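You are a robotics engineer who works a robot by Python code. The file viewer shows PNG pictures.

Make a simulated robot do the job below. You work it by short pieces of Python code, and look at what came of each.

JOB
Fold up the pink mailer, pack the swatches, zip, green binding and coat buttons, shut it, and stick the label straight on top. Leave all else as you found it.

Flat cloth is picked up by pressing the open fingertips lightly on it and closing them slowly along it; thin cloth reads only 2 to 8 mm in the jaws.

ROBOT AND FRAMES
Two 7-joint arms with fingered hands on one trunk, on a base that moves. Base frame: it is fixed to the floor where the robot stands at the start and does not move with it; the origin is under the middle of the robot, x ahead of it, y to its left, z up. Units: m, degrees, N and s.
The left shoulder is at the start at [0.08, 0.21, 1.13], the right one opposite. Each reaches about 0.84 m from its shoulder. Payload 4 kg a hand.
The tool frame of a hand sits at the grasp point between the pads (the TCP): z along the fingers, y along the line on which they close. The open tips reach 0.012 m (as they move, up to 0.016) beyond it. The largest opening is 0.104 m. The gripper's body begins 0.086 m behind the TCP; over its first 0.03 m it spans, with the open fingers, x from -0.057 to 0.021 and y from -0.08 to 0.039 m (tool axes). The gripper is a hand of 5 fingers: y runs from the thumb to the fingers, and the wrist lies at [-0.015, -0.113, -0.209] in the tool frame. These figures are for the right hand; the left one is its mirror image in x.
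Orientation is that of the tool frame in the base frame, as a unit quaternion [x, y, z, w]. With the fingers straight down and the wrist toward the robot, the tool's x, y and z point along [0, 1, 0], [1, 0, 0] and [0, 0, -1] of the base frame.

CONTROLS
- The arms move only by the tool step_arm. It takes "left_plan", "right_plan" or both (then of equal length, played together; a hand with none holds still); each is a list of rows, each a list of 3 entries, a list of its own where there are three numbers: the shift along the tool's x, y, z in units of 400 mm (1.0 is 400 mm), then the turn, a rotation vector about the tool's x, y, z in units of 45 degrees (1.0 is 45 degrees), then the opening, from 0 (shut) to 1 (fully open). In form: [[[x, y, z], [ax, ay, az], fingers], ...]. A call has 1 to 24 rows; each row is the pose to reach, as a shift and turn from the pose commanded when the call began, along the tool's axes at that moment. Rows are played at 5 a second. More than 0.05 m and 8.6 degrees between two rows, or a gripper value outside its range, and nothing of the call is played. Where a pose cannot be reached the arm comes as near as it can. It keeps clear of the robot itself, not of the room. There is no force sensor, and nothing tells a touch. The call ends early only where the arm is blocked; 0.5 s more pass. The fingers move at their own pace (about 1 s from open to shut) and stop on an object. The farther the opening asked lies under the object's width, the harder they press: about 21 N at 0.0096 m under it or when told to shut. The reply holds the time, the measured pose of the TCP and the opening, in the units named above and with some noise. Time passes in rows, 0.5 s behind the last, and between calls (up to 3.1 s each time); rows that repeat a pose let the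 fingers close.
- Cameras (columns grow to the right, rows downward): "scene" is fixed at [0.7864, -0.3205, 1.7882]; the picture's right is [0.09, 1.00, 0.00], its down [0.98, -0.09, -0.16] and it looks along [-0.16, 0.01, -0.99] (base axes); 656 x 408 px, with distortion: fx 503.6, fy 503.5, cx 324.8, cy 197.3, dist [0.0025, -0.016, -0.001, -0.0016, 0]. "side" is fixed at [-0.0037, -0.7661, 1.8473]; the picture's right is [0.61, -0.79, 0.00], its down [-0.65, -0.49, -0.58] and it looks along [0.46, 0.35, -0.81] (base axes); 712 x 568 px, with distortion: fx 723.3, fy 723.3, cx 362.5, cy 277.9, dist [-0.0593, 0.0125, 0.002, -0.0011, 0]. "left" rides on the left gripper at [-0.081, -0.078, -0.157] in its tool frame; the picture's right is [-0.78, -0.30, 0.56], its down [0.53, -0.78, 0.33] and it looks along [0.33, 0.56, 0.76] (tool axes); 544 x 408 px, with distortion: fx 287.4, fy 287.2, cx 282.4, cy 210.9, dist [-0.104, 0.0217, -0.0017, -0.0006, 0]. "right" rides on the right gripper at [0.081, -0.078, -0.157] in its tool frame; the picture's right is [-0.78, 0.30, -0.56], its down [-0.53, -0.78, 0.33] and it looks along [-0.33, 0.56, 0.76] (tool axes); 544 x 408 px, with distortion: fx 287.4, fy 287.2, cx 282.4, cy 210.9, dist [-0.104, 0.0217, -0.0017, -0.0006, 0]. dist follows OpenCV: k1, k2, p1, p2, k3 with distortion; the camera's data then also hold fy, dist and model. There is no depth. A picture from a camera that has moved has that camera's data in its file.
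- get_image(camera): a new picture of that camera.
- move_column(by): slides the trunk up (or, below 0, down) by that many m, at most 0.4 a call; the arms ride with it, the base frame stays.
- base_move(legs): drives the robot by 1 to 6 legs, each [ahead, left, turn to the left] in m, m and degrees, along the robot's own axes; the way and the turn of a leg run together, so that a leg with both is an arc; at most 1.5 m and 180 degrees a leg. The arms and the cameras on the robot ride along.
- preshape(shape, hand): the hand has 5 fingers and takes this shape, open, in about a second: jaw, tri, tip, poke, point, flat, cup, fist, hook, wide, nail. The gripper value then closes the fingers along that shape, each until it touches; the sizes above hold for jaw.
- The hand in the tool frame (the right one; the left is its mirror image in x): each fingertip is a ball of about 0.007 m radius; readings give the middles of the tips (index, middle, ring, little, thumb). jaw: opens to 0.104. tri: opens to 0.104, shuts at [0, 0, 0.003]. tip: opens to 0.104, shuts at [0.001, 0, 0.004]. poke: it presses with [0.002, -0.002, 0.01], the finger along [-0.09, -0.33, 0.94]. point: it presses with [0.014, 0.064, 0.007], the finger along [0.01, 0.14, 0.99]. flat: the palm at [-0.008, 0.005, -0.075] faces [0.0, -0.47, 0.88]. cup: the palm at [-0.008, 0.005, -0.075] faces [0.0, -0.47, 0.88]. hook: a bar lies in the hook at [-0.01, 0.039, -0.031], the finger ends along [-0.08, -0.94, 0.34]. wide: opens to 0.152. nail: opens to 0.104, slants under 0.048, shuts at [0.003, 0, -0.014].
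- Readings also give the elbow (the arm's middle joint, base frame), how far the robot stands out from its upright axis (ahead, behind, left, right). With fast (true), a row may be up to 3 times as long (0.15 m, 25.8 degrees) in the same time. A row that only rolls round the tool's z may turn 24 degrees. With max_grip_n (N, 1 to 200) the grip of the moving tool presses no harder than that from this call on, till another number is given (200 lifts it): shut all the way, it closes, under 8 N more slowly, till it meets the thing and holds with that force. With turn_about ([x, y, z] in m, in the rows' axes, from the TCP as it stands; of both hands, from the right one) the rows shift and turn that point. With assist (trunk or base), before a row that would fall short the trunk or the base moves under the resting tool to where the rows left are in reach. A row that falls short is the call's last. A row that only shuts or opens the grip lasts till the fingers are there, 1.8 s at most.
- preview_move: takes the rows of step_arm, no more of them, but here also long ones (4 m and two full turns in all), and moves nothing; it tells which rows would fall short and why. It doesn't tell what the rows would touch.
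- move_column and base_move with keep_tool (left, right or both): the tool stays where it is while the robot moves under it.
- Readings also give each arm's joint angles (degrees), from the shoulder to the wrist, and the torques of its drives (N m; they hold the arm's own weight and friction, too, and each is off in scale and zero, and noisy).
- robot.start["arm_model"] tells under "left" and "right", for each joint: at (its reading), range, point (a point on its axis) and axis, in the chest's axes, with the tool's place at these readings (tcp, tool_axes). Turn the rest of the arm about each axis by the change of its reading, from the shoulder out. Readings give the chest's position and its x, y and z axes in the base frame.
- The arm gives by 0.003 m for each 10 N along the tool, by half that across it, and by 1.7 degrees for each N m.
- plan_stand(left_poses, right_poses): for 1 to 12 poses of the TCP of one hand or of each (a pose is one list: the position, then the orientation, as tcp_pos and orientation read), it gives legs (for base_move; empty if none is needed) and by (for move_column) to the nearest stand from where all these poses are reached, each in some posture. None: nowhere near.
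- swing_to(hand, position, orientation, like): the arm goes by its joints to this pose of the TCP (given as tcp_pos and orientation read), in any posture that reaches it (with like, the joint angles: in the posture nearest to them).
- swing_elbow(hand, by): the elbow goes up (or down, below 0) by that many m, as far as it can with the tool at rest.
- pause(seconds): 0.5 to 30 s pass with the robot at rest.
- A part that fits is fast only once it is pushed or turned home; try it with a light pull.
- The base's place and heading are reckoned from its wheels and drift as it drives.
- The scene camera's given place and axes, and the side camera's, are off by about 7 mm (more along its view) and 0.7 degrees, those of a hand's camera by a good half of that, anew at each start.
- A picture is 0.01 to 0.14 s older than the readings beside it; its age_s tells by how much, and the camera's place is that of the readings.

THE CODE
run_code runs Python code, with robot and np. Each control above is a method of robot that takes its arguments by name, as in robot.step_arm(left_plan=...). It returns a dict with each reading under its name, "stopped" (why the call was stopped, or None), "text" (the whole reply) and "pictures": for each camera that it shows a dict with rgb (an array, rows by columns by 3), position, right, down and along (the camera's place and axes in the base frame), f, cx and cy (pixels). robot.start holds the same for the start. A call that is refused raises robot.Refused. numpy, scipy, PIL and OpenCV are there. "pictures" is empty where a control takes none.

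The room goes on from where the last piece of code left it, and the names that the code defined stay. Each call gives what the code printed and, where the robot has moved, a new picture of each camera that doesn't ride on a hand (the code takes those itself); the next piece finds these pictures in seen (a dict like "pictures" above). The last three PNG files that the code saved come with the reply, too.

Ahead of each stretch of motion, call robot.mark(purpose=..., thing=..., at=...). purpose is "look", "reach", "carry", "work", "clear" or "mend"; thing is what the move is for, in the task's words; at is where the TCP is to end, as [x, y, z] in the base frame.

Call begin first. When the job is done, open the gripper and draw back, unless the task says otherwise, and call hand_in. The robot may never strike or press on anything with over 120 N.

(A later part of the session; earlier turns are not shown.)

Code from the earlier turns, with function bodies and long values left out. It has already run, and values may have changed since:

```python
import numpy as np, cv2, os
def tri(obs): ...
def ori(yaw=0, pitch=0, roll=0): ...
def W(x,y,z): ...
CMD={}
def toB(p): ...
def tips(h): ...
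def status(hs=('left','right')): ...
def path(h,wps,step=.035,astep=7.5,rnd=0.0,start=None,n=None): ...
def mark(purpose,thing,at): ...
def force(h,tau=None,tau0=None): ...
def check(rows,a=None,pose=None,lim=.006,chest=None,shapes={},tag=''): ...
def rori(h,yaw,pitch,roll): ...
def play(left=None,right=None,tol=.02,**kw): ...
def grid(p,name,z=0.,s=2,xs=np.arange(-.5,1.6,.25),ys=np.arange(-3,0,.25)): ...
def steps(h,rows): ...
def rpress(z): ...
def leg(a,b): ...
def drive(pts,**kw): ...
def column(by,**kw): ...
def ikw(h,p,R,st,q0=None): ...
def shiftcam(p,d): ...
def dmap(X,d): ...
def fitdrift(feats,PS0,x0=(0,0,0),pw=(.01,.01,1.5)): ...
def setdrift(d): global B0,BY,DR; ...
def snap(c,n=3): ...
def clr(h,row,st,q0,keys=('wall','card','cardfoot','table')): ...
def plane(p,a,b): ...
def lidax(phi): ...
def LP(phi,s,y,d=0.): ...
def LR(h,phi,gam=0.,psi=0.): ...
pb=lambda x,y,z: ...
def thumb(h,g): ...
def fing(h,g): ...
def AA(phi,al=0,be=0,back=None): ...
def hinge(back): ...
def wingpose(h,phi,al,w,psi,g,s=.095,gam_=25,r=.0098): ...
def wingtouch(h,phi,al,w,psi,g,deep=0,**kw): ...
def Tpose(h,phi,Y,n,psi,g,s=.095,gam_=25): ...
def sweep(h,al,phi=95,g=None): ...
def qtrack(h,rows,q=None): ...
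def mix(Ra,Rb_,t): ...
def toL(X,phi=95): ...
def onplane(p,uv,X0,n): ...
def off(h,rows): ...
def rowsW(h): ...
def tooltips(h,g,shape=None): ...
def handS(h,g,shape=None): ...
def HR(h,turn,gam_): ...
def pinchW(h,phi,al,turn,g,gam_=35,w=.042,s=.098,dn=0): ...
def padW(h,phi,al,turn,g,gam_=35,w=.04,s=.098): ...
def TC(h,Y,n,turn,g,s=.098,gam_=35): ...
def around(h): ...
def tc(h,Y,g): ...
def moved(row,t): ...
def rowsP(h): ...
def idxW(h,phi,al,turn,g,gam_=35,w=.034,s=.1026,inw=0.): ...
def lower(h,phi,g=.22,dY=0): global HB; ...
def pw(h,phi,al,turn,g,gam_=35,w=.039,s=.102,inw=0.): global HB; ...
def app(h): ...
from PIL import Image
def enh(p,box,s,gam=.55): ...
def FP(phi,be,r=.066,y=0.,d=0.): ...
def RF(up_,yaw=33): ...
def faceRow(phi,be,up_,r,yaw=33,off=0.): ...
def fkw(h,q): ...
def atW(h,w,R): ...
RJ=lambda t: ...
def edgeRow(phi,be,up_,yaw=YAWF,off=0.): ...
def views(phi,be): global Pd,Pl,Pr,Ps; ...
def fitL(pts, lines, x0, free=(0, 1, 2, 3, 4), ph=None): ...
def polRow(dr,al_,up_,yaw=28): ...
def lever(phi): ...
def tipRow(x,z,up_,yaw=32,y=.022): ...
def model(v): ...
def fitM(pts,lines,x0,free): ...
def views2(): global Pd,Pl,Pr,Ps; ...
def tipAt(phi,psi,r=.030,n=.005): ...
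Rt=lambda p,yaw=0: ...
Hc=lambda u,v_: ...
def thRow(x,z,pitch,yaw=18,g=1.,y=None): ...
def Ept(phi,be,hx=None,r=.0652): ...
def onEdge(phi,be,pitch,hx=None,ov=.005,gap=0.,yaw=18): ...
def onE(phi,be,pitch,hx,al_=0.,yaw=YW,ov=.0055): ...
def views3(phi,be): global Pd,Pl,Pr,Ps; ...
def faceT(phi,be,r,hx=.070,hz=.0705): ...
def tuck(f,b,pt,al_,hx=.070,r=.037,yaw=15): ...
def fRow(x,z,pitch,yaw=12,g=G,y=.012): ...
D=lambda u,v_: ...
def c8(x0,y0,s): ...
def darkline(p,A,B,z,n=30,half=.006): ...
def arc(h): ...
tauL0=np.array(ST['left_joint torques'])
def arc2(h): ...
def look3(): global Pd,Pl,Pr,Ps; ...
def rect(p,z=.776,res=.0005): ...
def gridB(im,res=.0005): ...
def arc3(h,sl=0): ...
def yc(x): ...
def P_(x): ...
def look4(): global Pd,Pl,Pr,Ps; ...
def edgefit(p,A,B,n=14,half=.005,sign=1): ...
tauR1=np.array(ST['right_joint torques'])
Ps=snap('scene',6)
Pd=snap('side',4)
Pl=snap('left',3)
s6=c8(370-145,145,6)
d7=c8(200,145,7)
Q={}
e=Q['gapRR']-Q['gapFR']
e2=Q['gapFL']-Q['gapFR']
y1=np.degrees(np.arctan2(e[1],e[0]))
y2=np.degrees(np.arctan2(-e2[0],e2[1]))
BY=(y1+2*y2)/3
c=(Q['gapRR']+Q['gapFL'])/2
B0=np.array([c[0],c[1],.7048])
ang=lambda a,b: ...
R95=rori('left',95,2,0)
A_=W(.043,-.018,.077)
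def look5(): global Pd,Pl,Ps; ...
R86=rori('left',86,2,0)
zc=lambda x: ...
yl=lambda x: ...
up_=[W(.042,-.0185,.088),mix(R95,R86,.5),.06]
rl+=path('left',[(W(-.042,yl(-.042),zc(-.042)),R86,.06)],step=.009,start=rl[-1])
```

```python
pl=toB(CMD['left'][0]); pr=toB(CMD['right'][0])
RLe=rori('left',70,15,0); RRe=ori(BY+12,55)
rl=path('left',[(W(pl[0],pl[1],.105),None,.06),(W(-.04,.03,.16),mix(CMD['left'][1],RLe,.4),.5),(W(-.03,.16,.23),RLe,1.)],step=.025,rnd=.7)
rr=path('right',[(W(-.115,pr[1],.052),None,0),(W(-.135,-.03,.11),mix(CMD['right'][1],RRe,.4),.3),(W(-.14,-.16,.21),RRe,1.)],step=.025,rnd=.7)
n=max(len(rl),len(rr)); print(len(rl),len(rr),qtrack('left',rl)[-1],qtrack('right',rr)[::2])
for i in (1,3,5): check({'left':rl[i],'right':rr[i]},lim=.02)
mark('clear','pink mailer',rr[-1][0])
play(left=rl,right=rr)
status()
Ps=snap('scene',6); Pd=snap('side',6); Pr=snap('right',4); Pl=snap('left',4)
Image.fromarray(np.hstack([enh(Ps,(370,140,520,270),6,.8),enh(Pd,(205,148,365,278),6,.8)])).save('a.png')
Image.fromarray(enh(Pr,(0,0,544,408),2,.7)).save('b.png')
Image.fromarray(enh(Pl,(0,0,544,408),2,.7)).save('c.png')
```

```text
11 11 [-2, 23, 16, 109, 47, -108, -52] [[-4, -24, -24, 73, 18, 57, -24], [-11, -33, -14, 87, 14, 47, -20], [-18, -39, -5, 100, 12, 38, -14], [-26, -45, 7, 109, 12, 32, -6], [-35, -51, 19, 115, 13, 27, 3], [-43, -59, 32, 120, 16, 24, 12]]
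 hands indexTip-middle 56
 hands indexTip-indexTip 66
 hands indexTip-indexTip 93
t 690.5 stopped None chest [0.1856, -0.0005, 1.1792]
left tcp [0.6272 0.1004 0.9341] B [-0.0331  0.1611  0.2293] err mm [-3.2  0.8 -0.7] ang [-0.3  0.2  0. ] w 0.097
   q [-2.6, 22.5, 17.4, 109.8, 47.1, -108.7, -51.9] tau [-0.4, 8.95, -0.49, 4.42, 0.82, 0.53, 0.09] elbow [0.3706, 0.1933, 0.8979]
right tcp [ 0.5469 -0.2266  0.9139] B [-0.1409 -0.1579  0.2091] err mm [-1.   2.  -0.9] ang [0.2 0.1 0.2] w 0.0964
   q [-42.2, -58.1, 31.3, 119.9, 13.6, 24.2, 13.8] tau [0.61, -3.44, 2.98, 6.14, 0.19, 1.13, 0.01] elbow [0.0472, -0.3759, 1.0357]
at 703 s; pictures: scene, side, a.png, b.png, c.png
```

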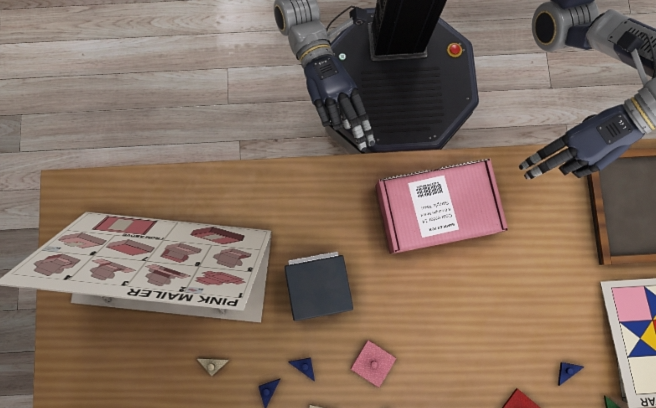

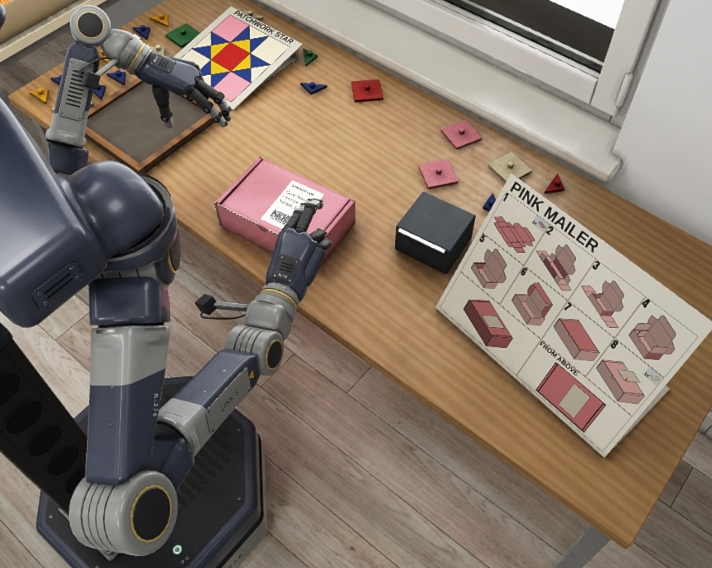

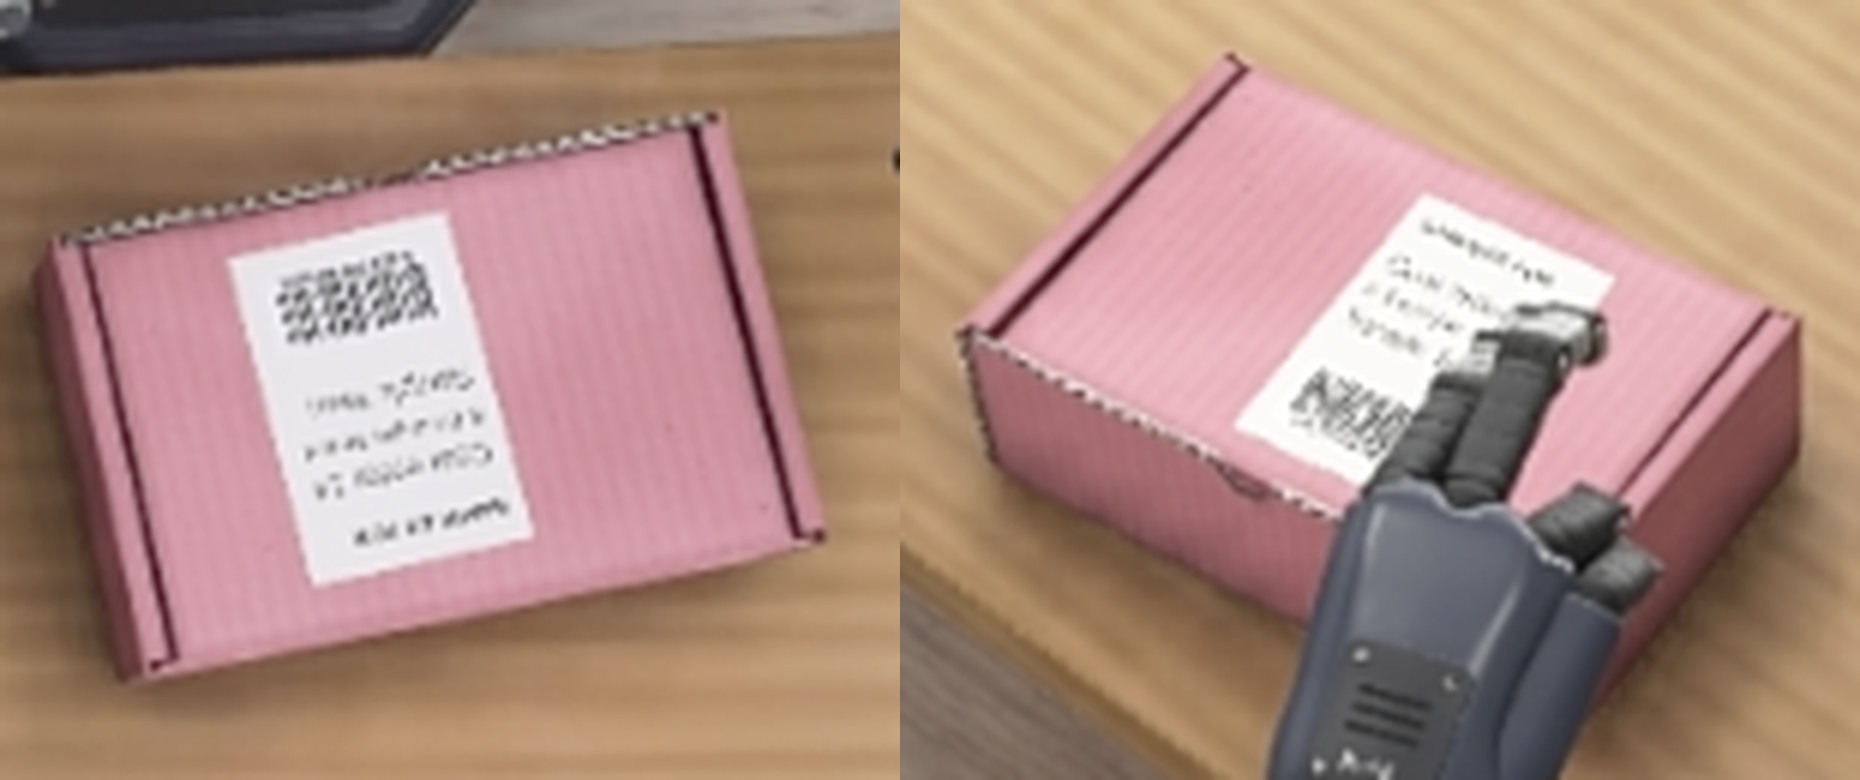

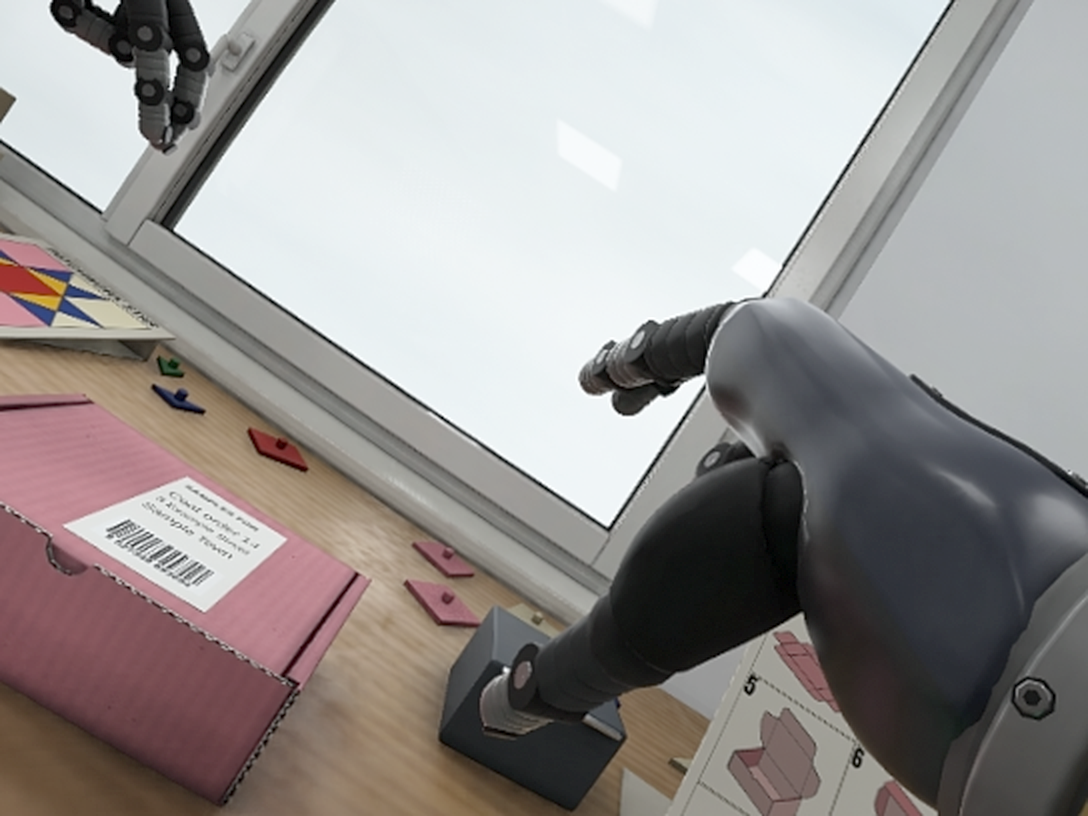

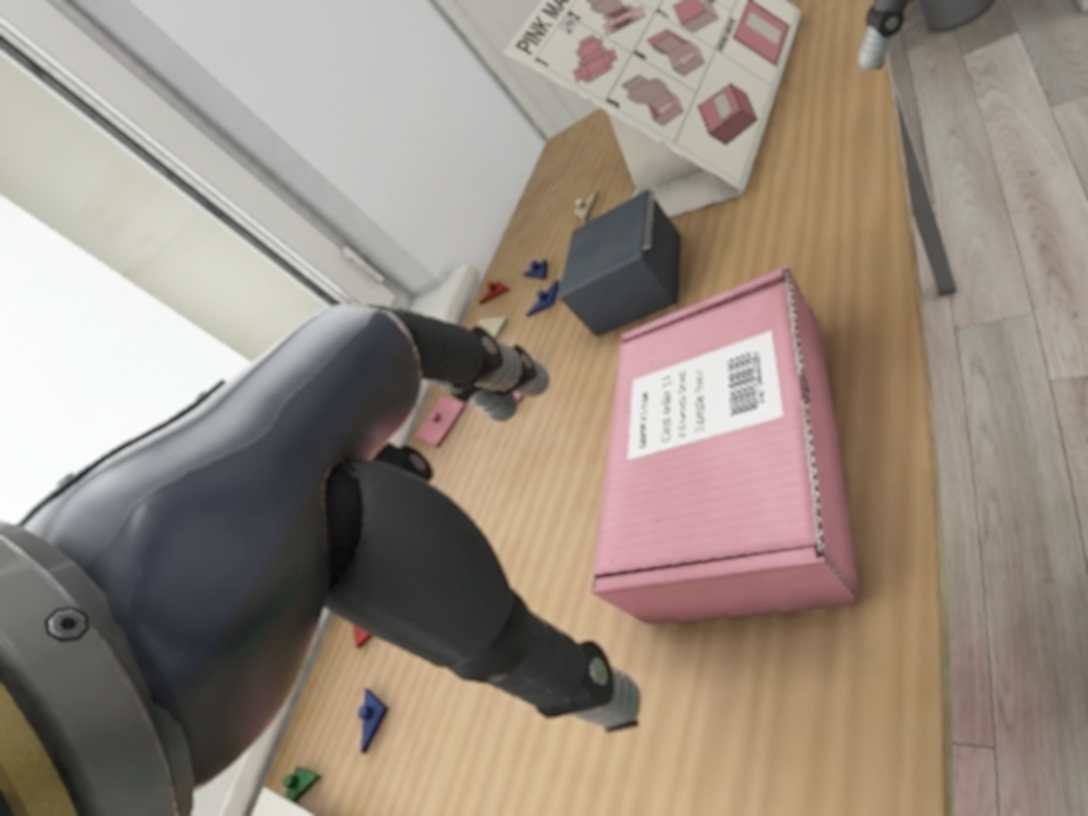

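```python
Ps2=snap('scene',6); Pr2=snap('right',4); Pl2=snap('left',4)
for nm,a,b,box in (('scene',Ps,Ps2,(370,150,520,260)),('right',Pr,Pr2,(0,190,190,408)),('left',Pl,Pl2,(290,130,440,320))):
    A=cv2.cvtColor(a['rgb'],cv2.COLOR_RGB2GRAY)[box[1]:box[3],box[0]:box[2]].astype(np.float32); Bm=cv2.cvtColor(b['rgb'],cv2.COLOR_RGB2GRAY)[box[1]:box[3],box[0]:box[2]].astype(np.float32)
    D_=np.abs(cv2.GaussianBlur(A-A.mean()-Bm+Bm.mean(),(0,0),1)); print(nm,'max diff',D_.max().round(1),'shift',np.round(cv2.phaseCorrelate(A,Bm)[0],2))
zl=lambda x:.0700+x*.028
ya=[]
for y,sg in ((.0182,-1),(-.058,1)):
    E=edgefit(Ps2,W(-.05,y-.0018,zl(-.05)),W(.048,y+.0018,zl(.048)),n=25,half=.005,sign=sg); k=np.polyfit(E[:,0],E[:,1],1); ya.append(np.degrees(k[0])); print('label edge',k[1].round(4),ya[-1].round(2))
for y in (-.107,.107):
    L=np.array([toB(q) for q in darkline(Ps2,W(-.065,y,.071),W(.062,y,.071),.776)]); k=np.polyfit(L[:,0],L[:,1],1); print('lid edge',k[1].round(4),np.degrees(k[0]).round(2))
P0=robot.start['pictures']
Image.fromarray(np.vstack([P0['scene']['rgb'],Ps2['rgb']])).resize((1312,1632),Image.LANCZOS).save('a.png')
Image.fromarray(np.hstack([P0['side']['rgb'],Pd['rgb']])).save('b.png')
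Image.fromarray(enh(Pr2,(0,190,200,408),5,.7)).save('c.png')
```

```text
scene max diff 0.9 shift [-0. -0.]
right max diff 4.6 shift [-0.02  0.48]
left max diff 3.2 shift [ 0.02 -0.01]
label edge 0.0175 1.72
label edge -0.0591 1.75
lid edge -0.1079 0.19
lid edge 0.1056 0.41
at 713 s; pictures: a.png, b.png, c.png
```

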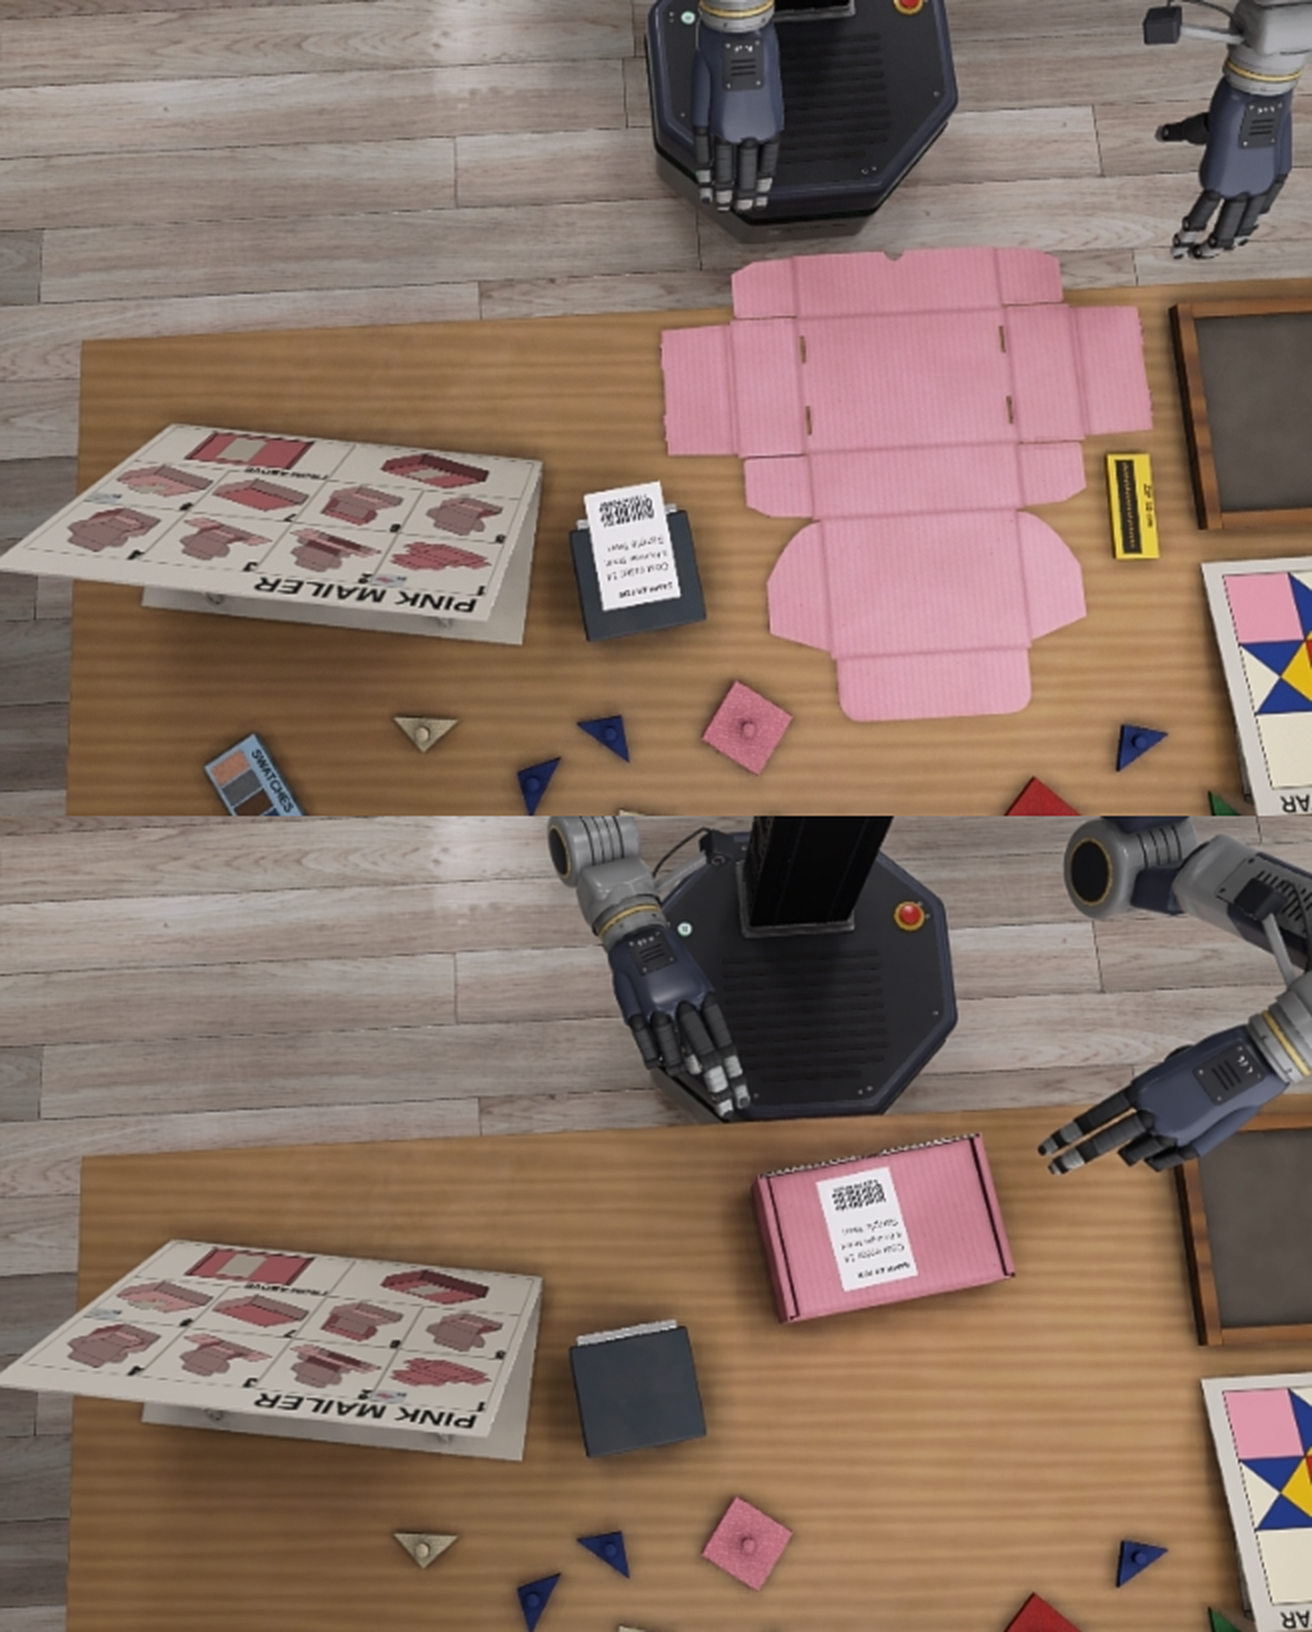

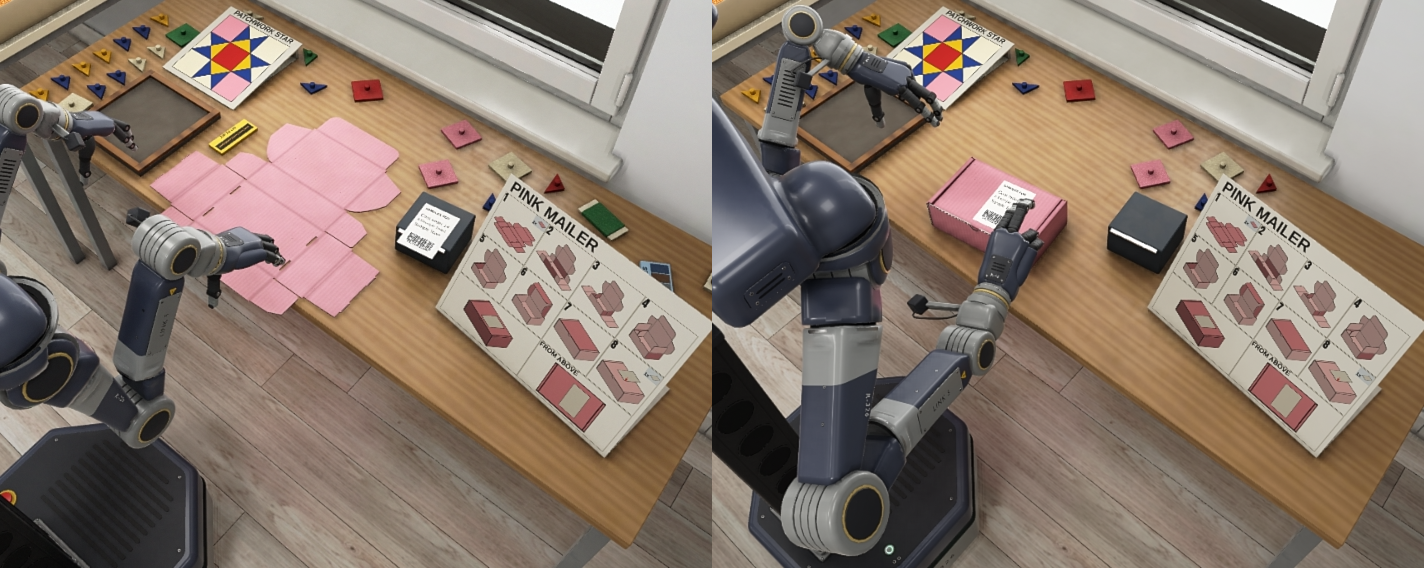

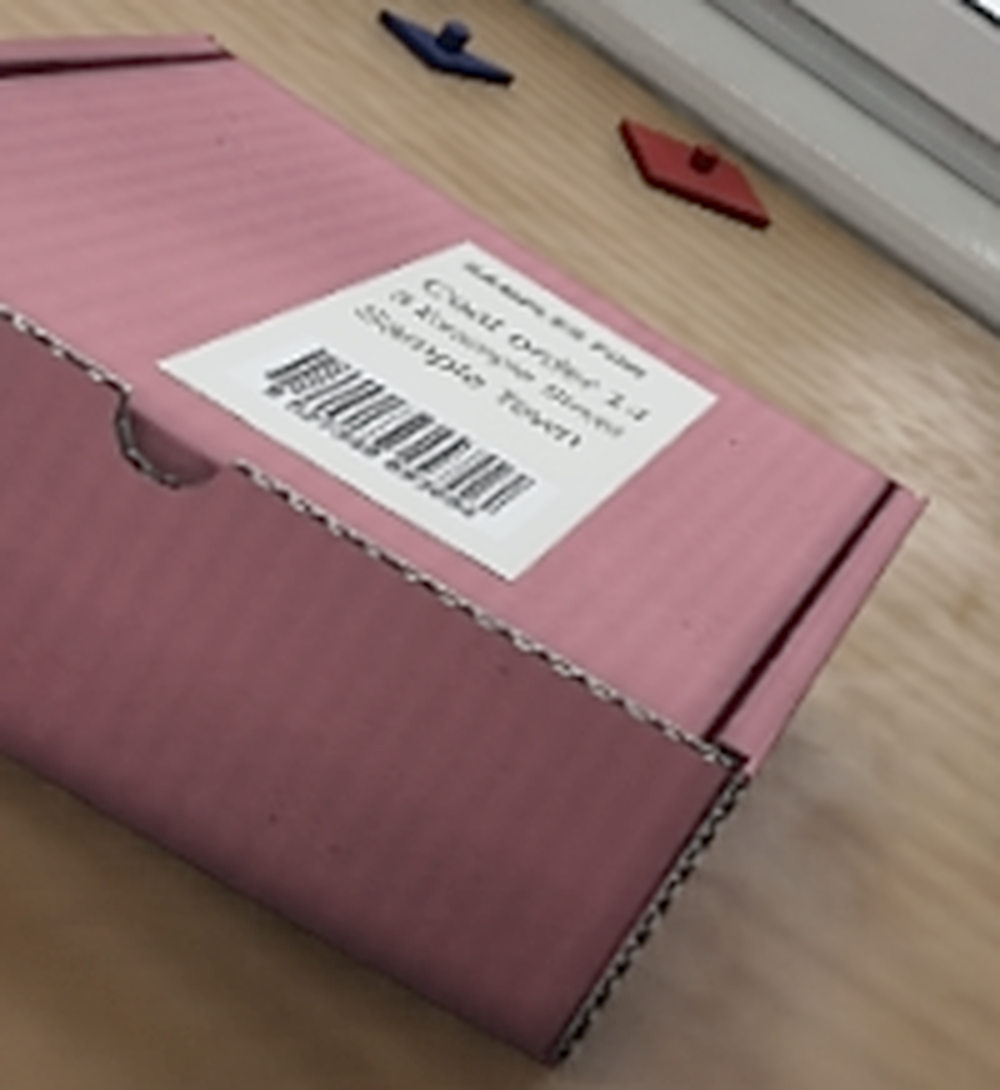

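```python
out=[]
for nm,a in (('scene',Ps),('side',Pd),('left',Pl),('right',Pr)):
    b=snap(nm,4)
    A=cv2.cvtColor(a['rgb'],cv2.COLOR_RGB2GRAY).astype(np.float32); Bm=cv2.cvtColor(b['rgb'],cv2.COLOR_RGB2GRAY).astype(np.float32)
    D_=np.abs(cv2.GaussianBlur(A-Bm*A.mean()/Bm.mean(),(0,0),1)); print(nm,'max diff',D_.max().round(1),'at',np.unravel_index(D_.argmax(),D_.shape)[::-1])
    out.append(cv2.resize(np.clip(D_*25,0,255).astype(np.uint8),(600,420)))
Image.fromarray(np.vstack([np.hstack(out[:2]),np.hstack(out[2:])])).save('a.png')
```

```text
scene max diff 7.3 at (np.int64(629), np.int64(129))
side max diff 22.4 at (np.int64(153), np.int64(410))
left max diff 3.7 at (np.int64(171), np.int64(124))
right max diff 5.2 at (np.int64(382), np.int64(139))
at 724 s; pictures: a.png
```

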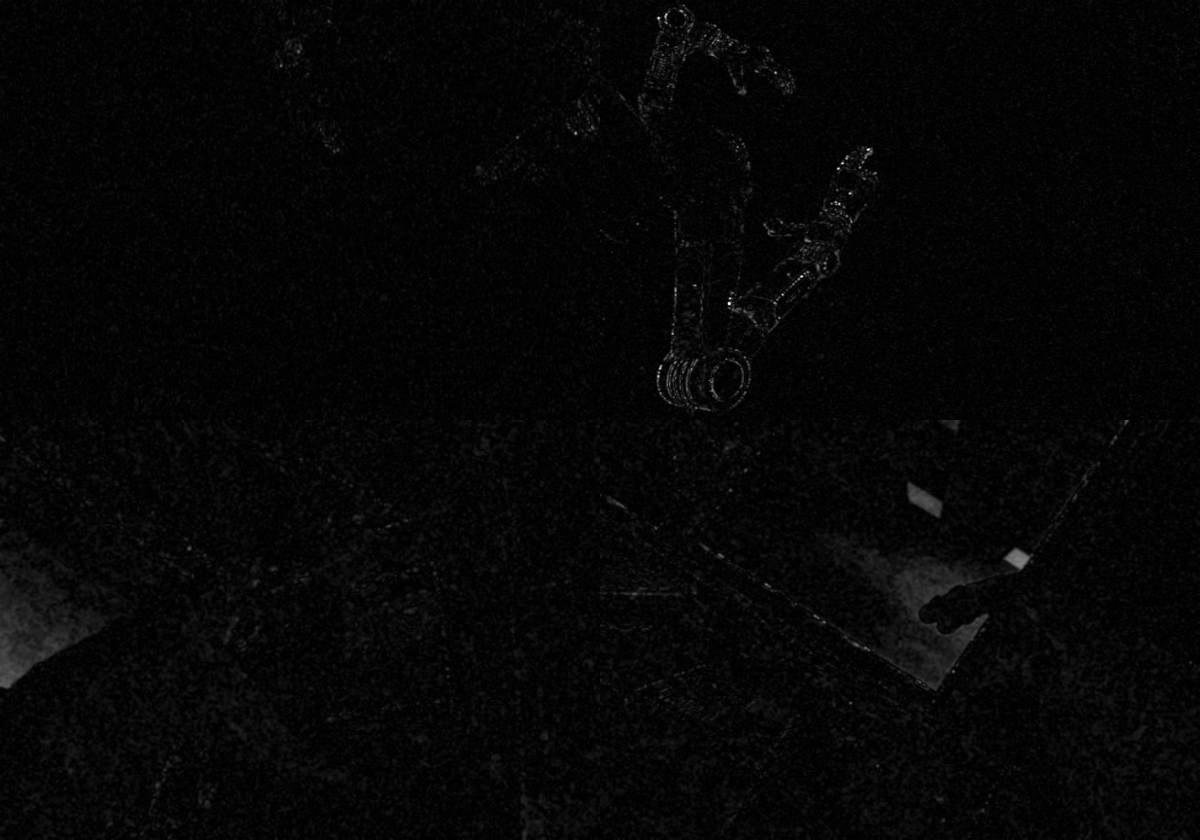

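Request:
hand_in()

```text
Handed in.
```

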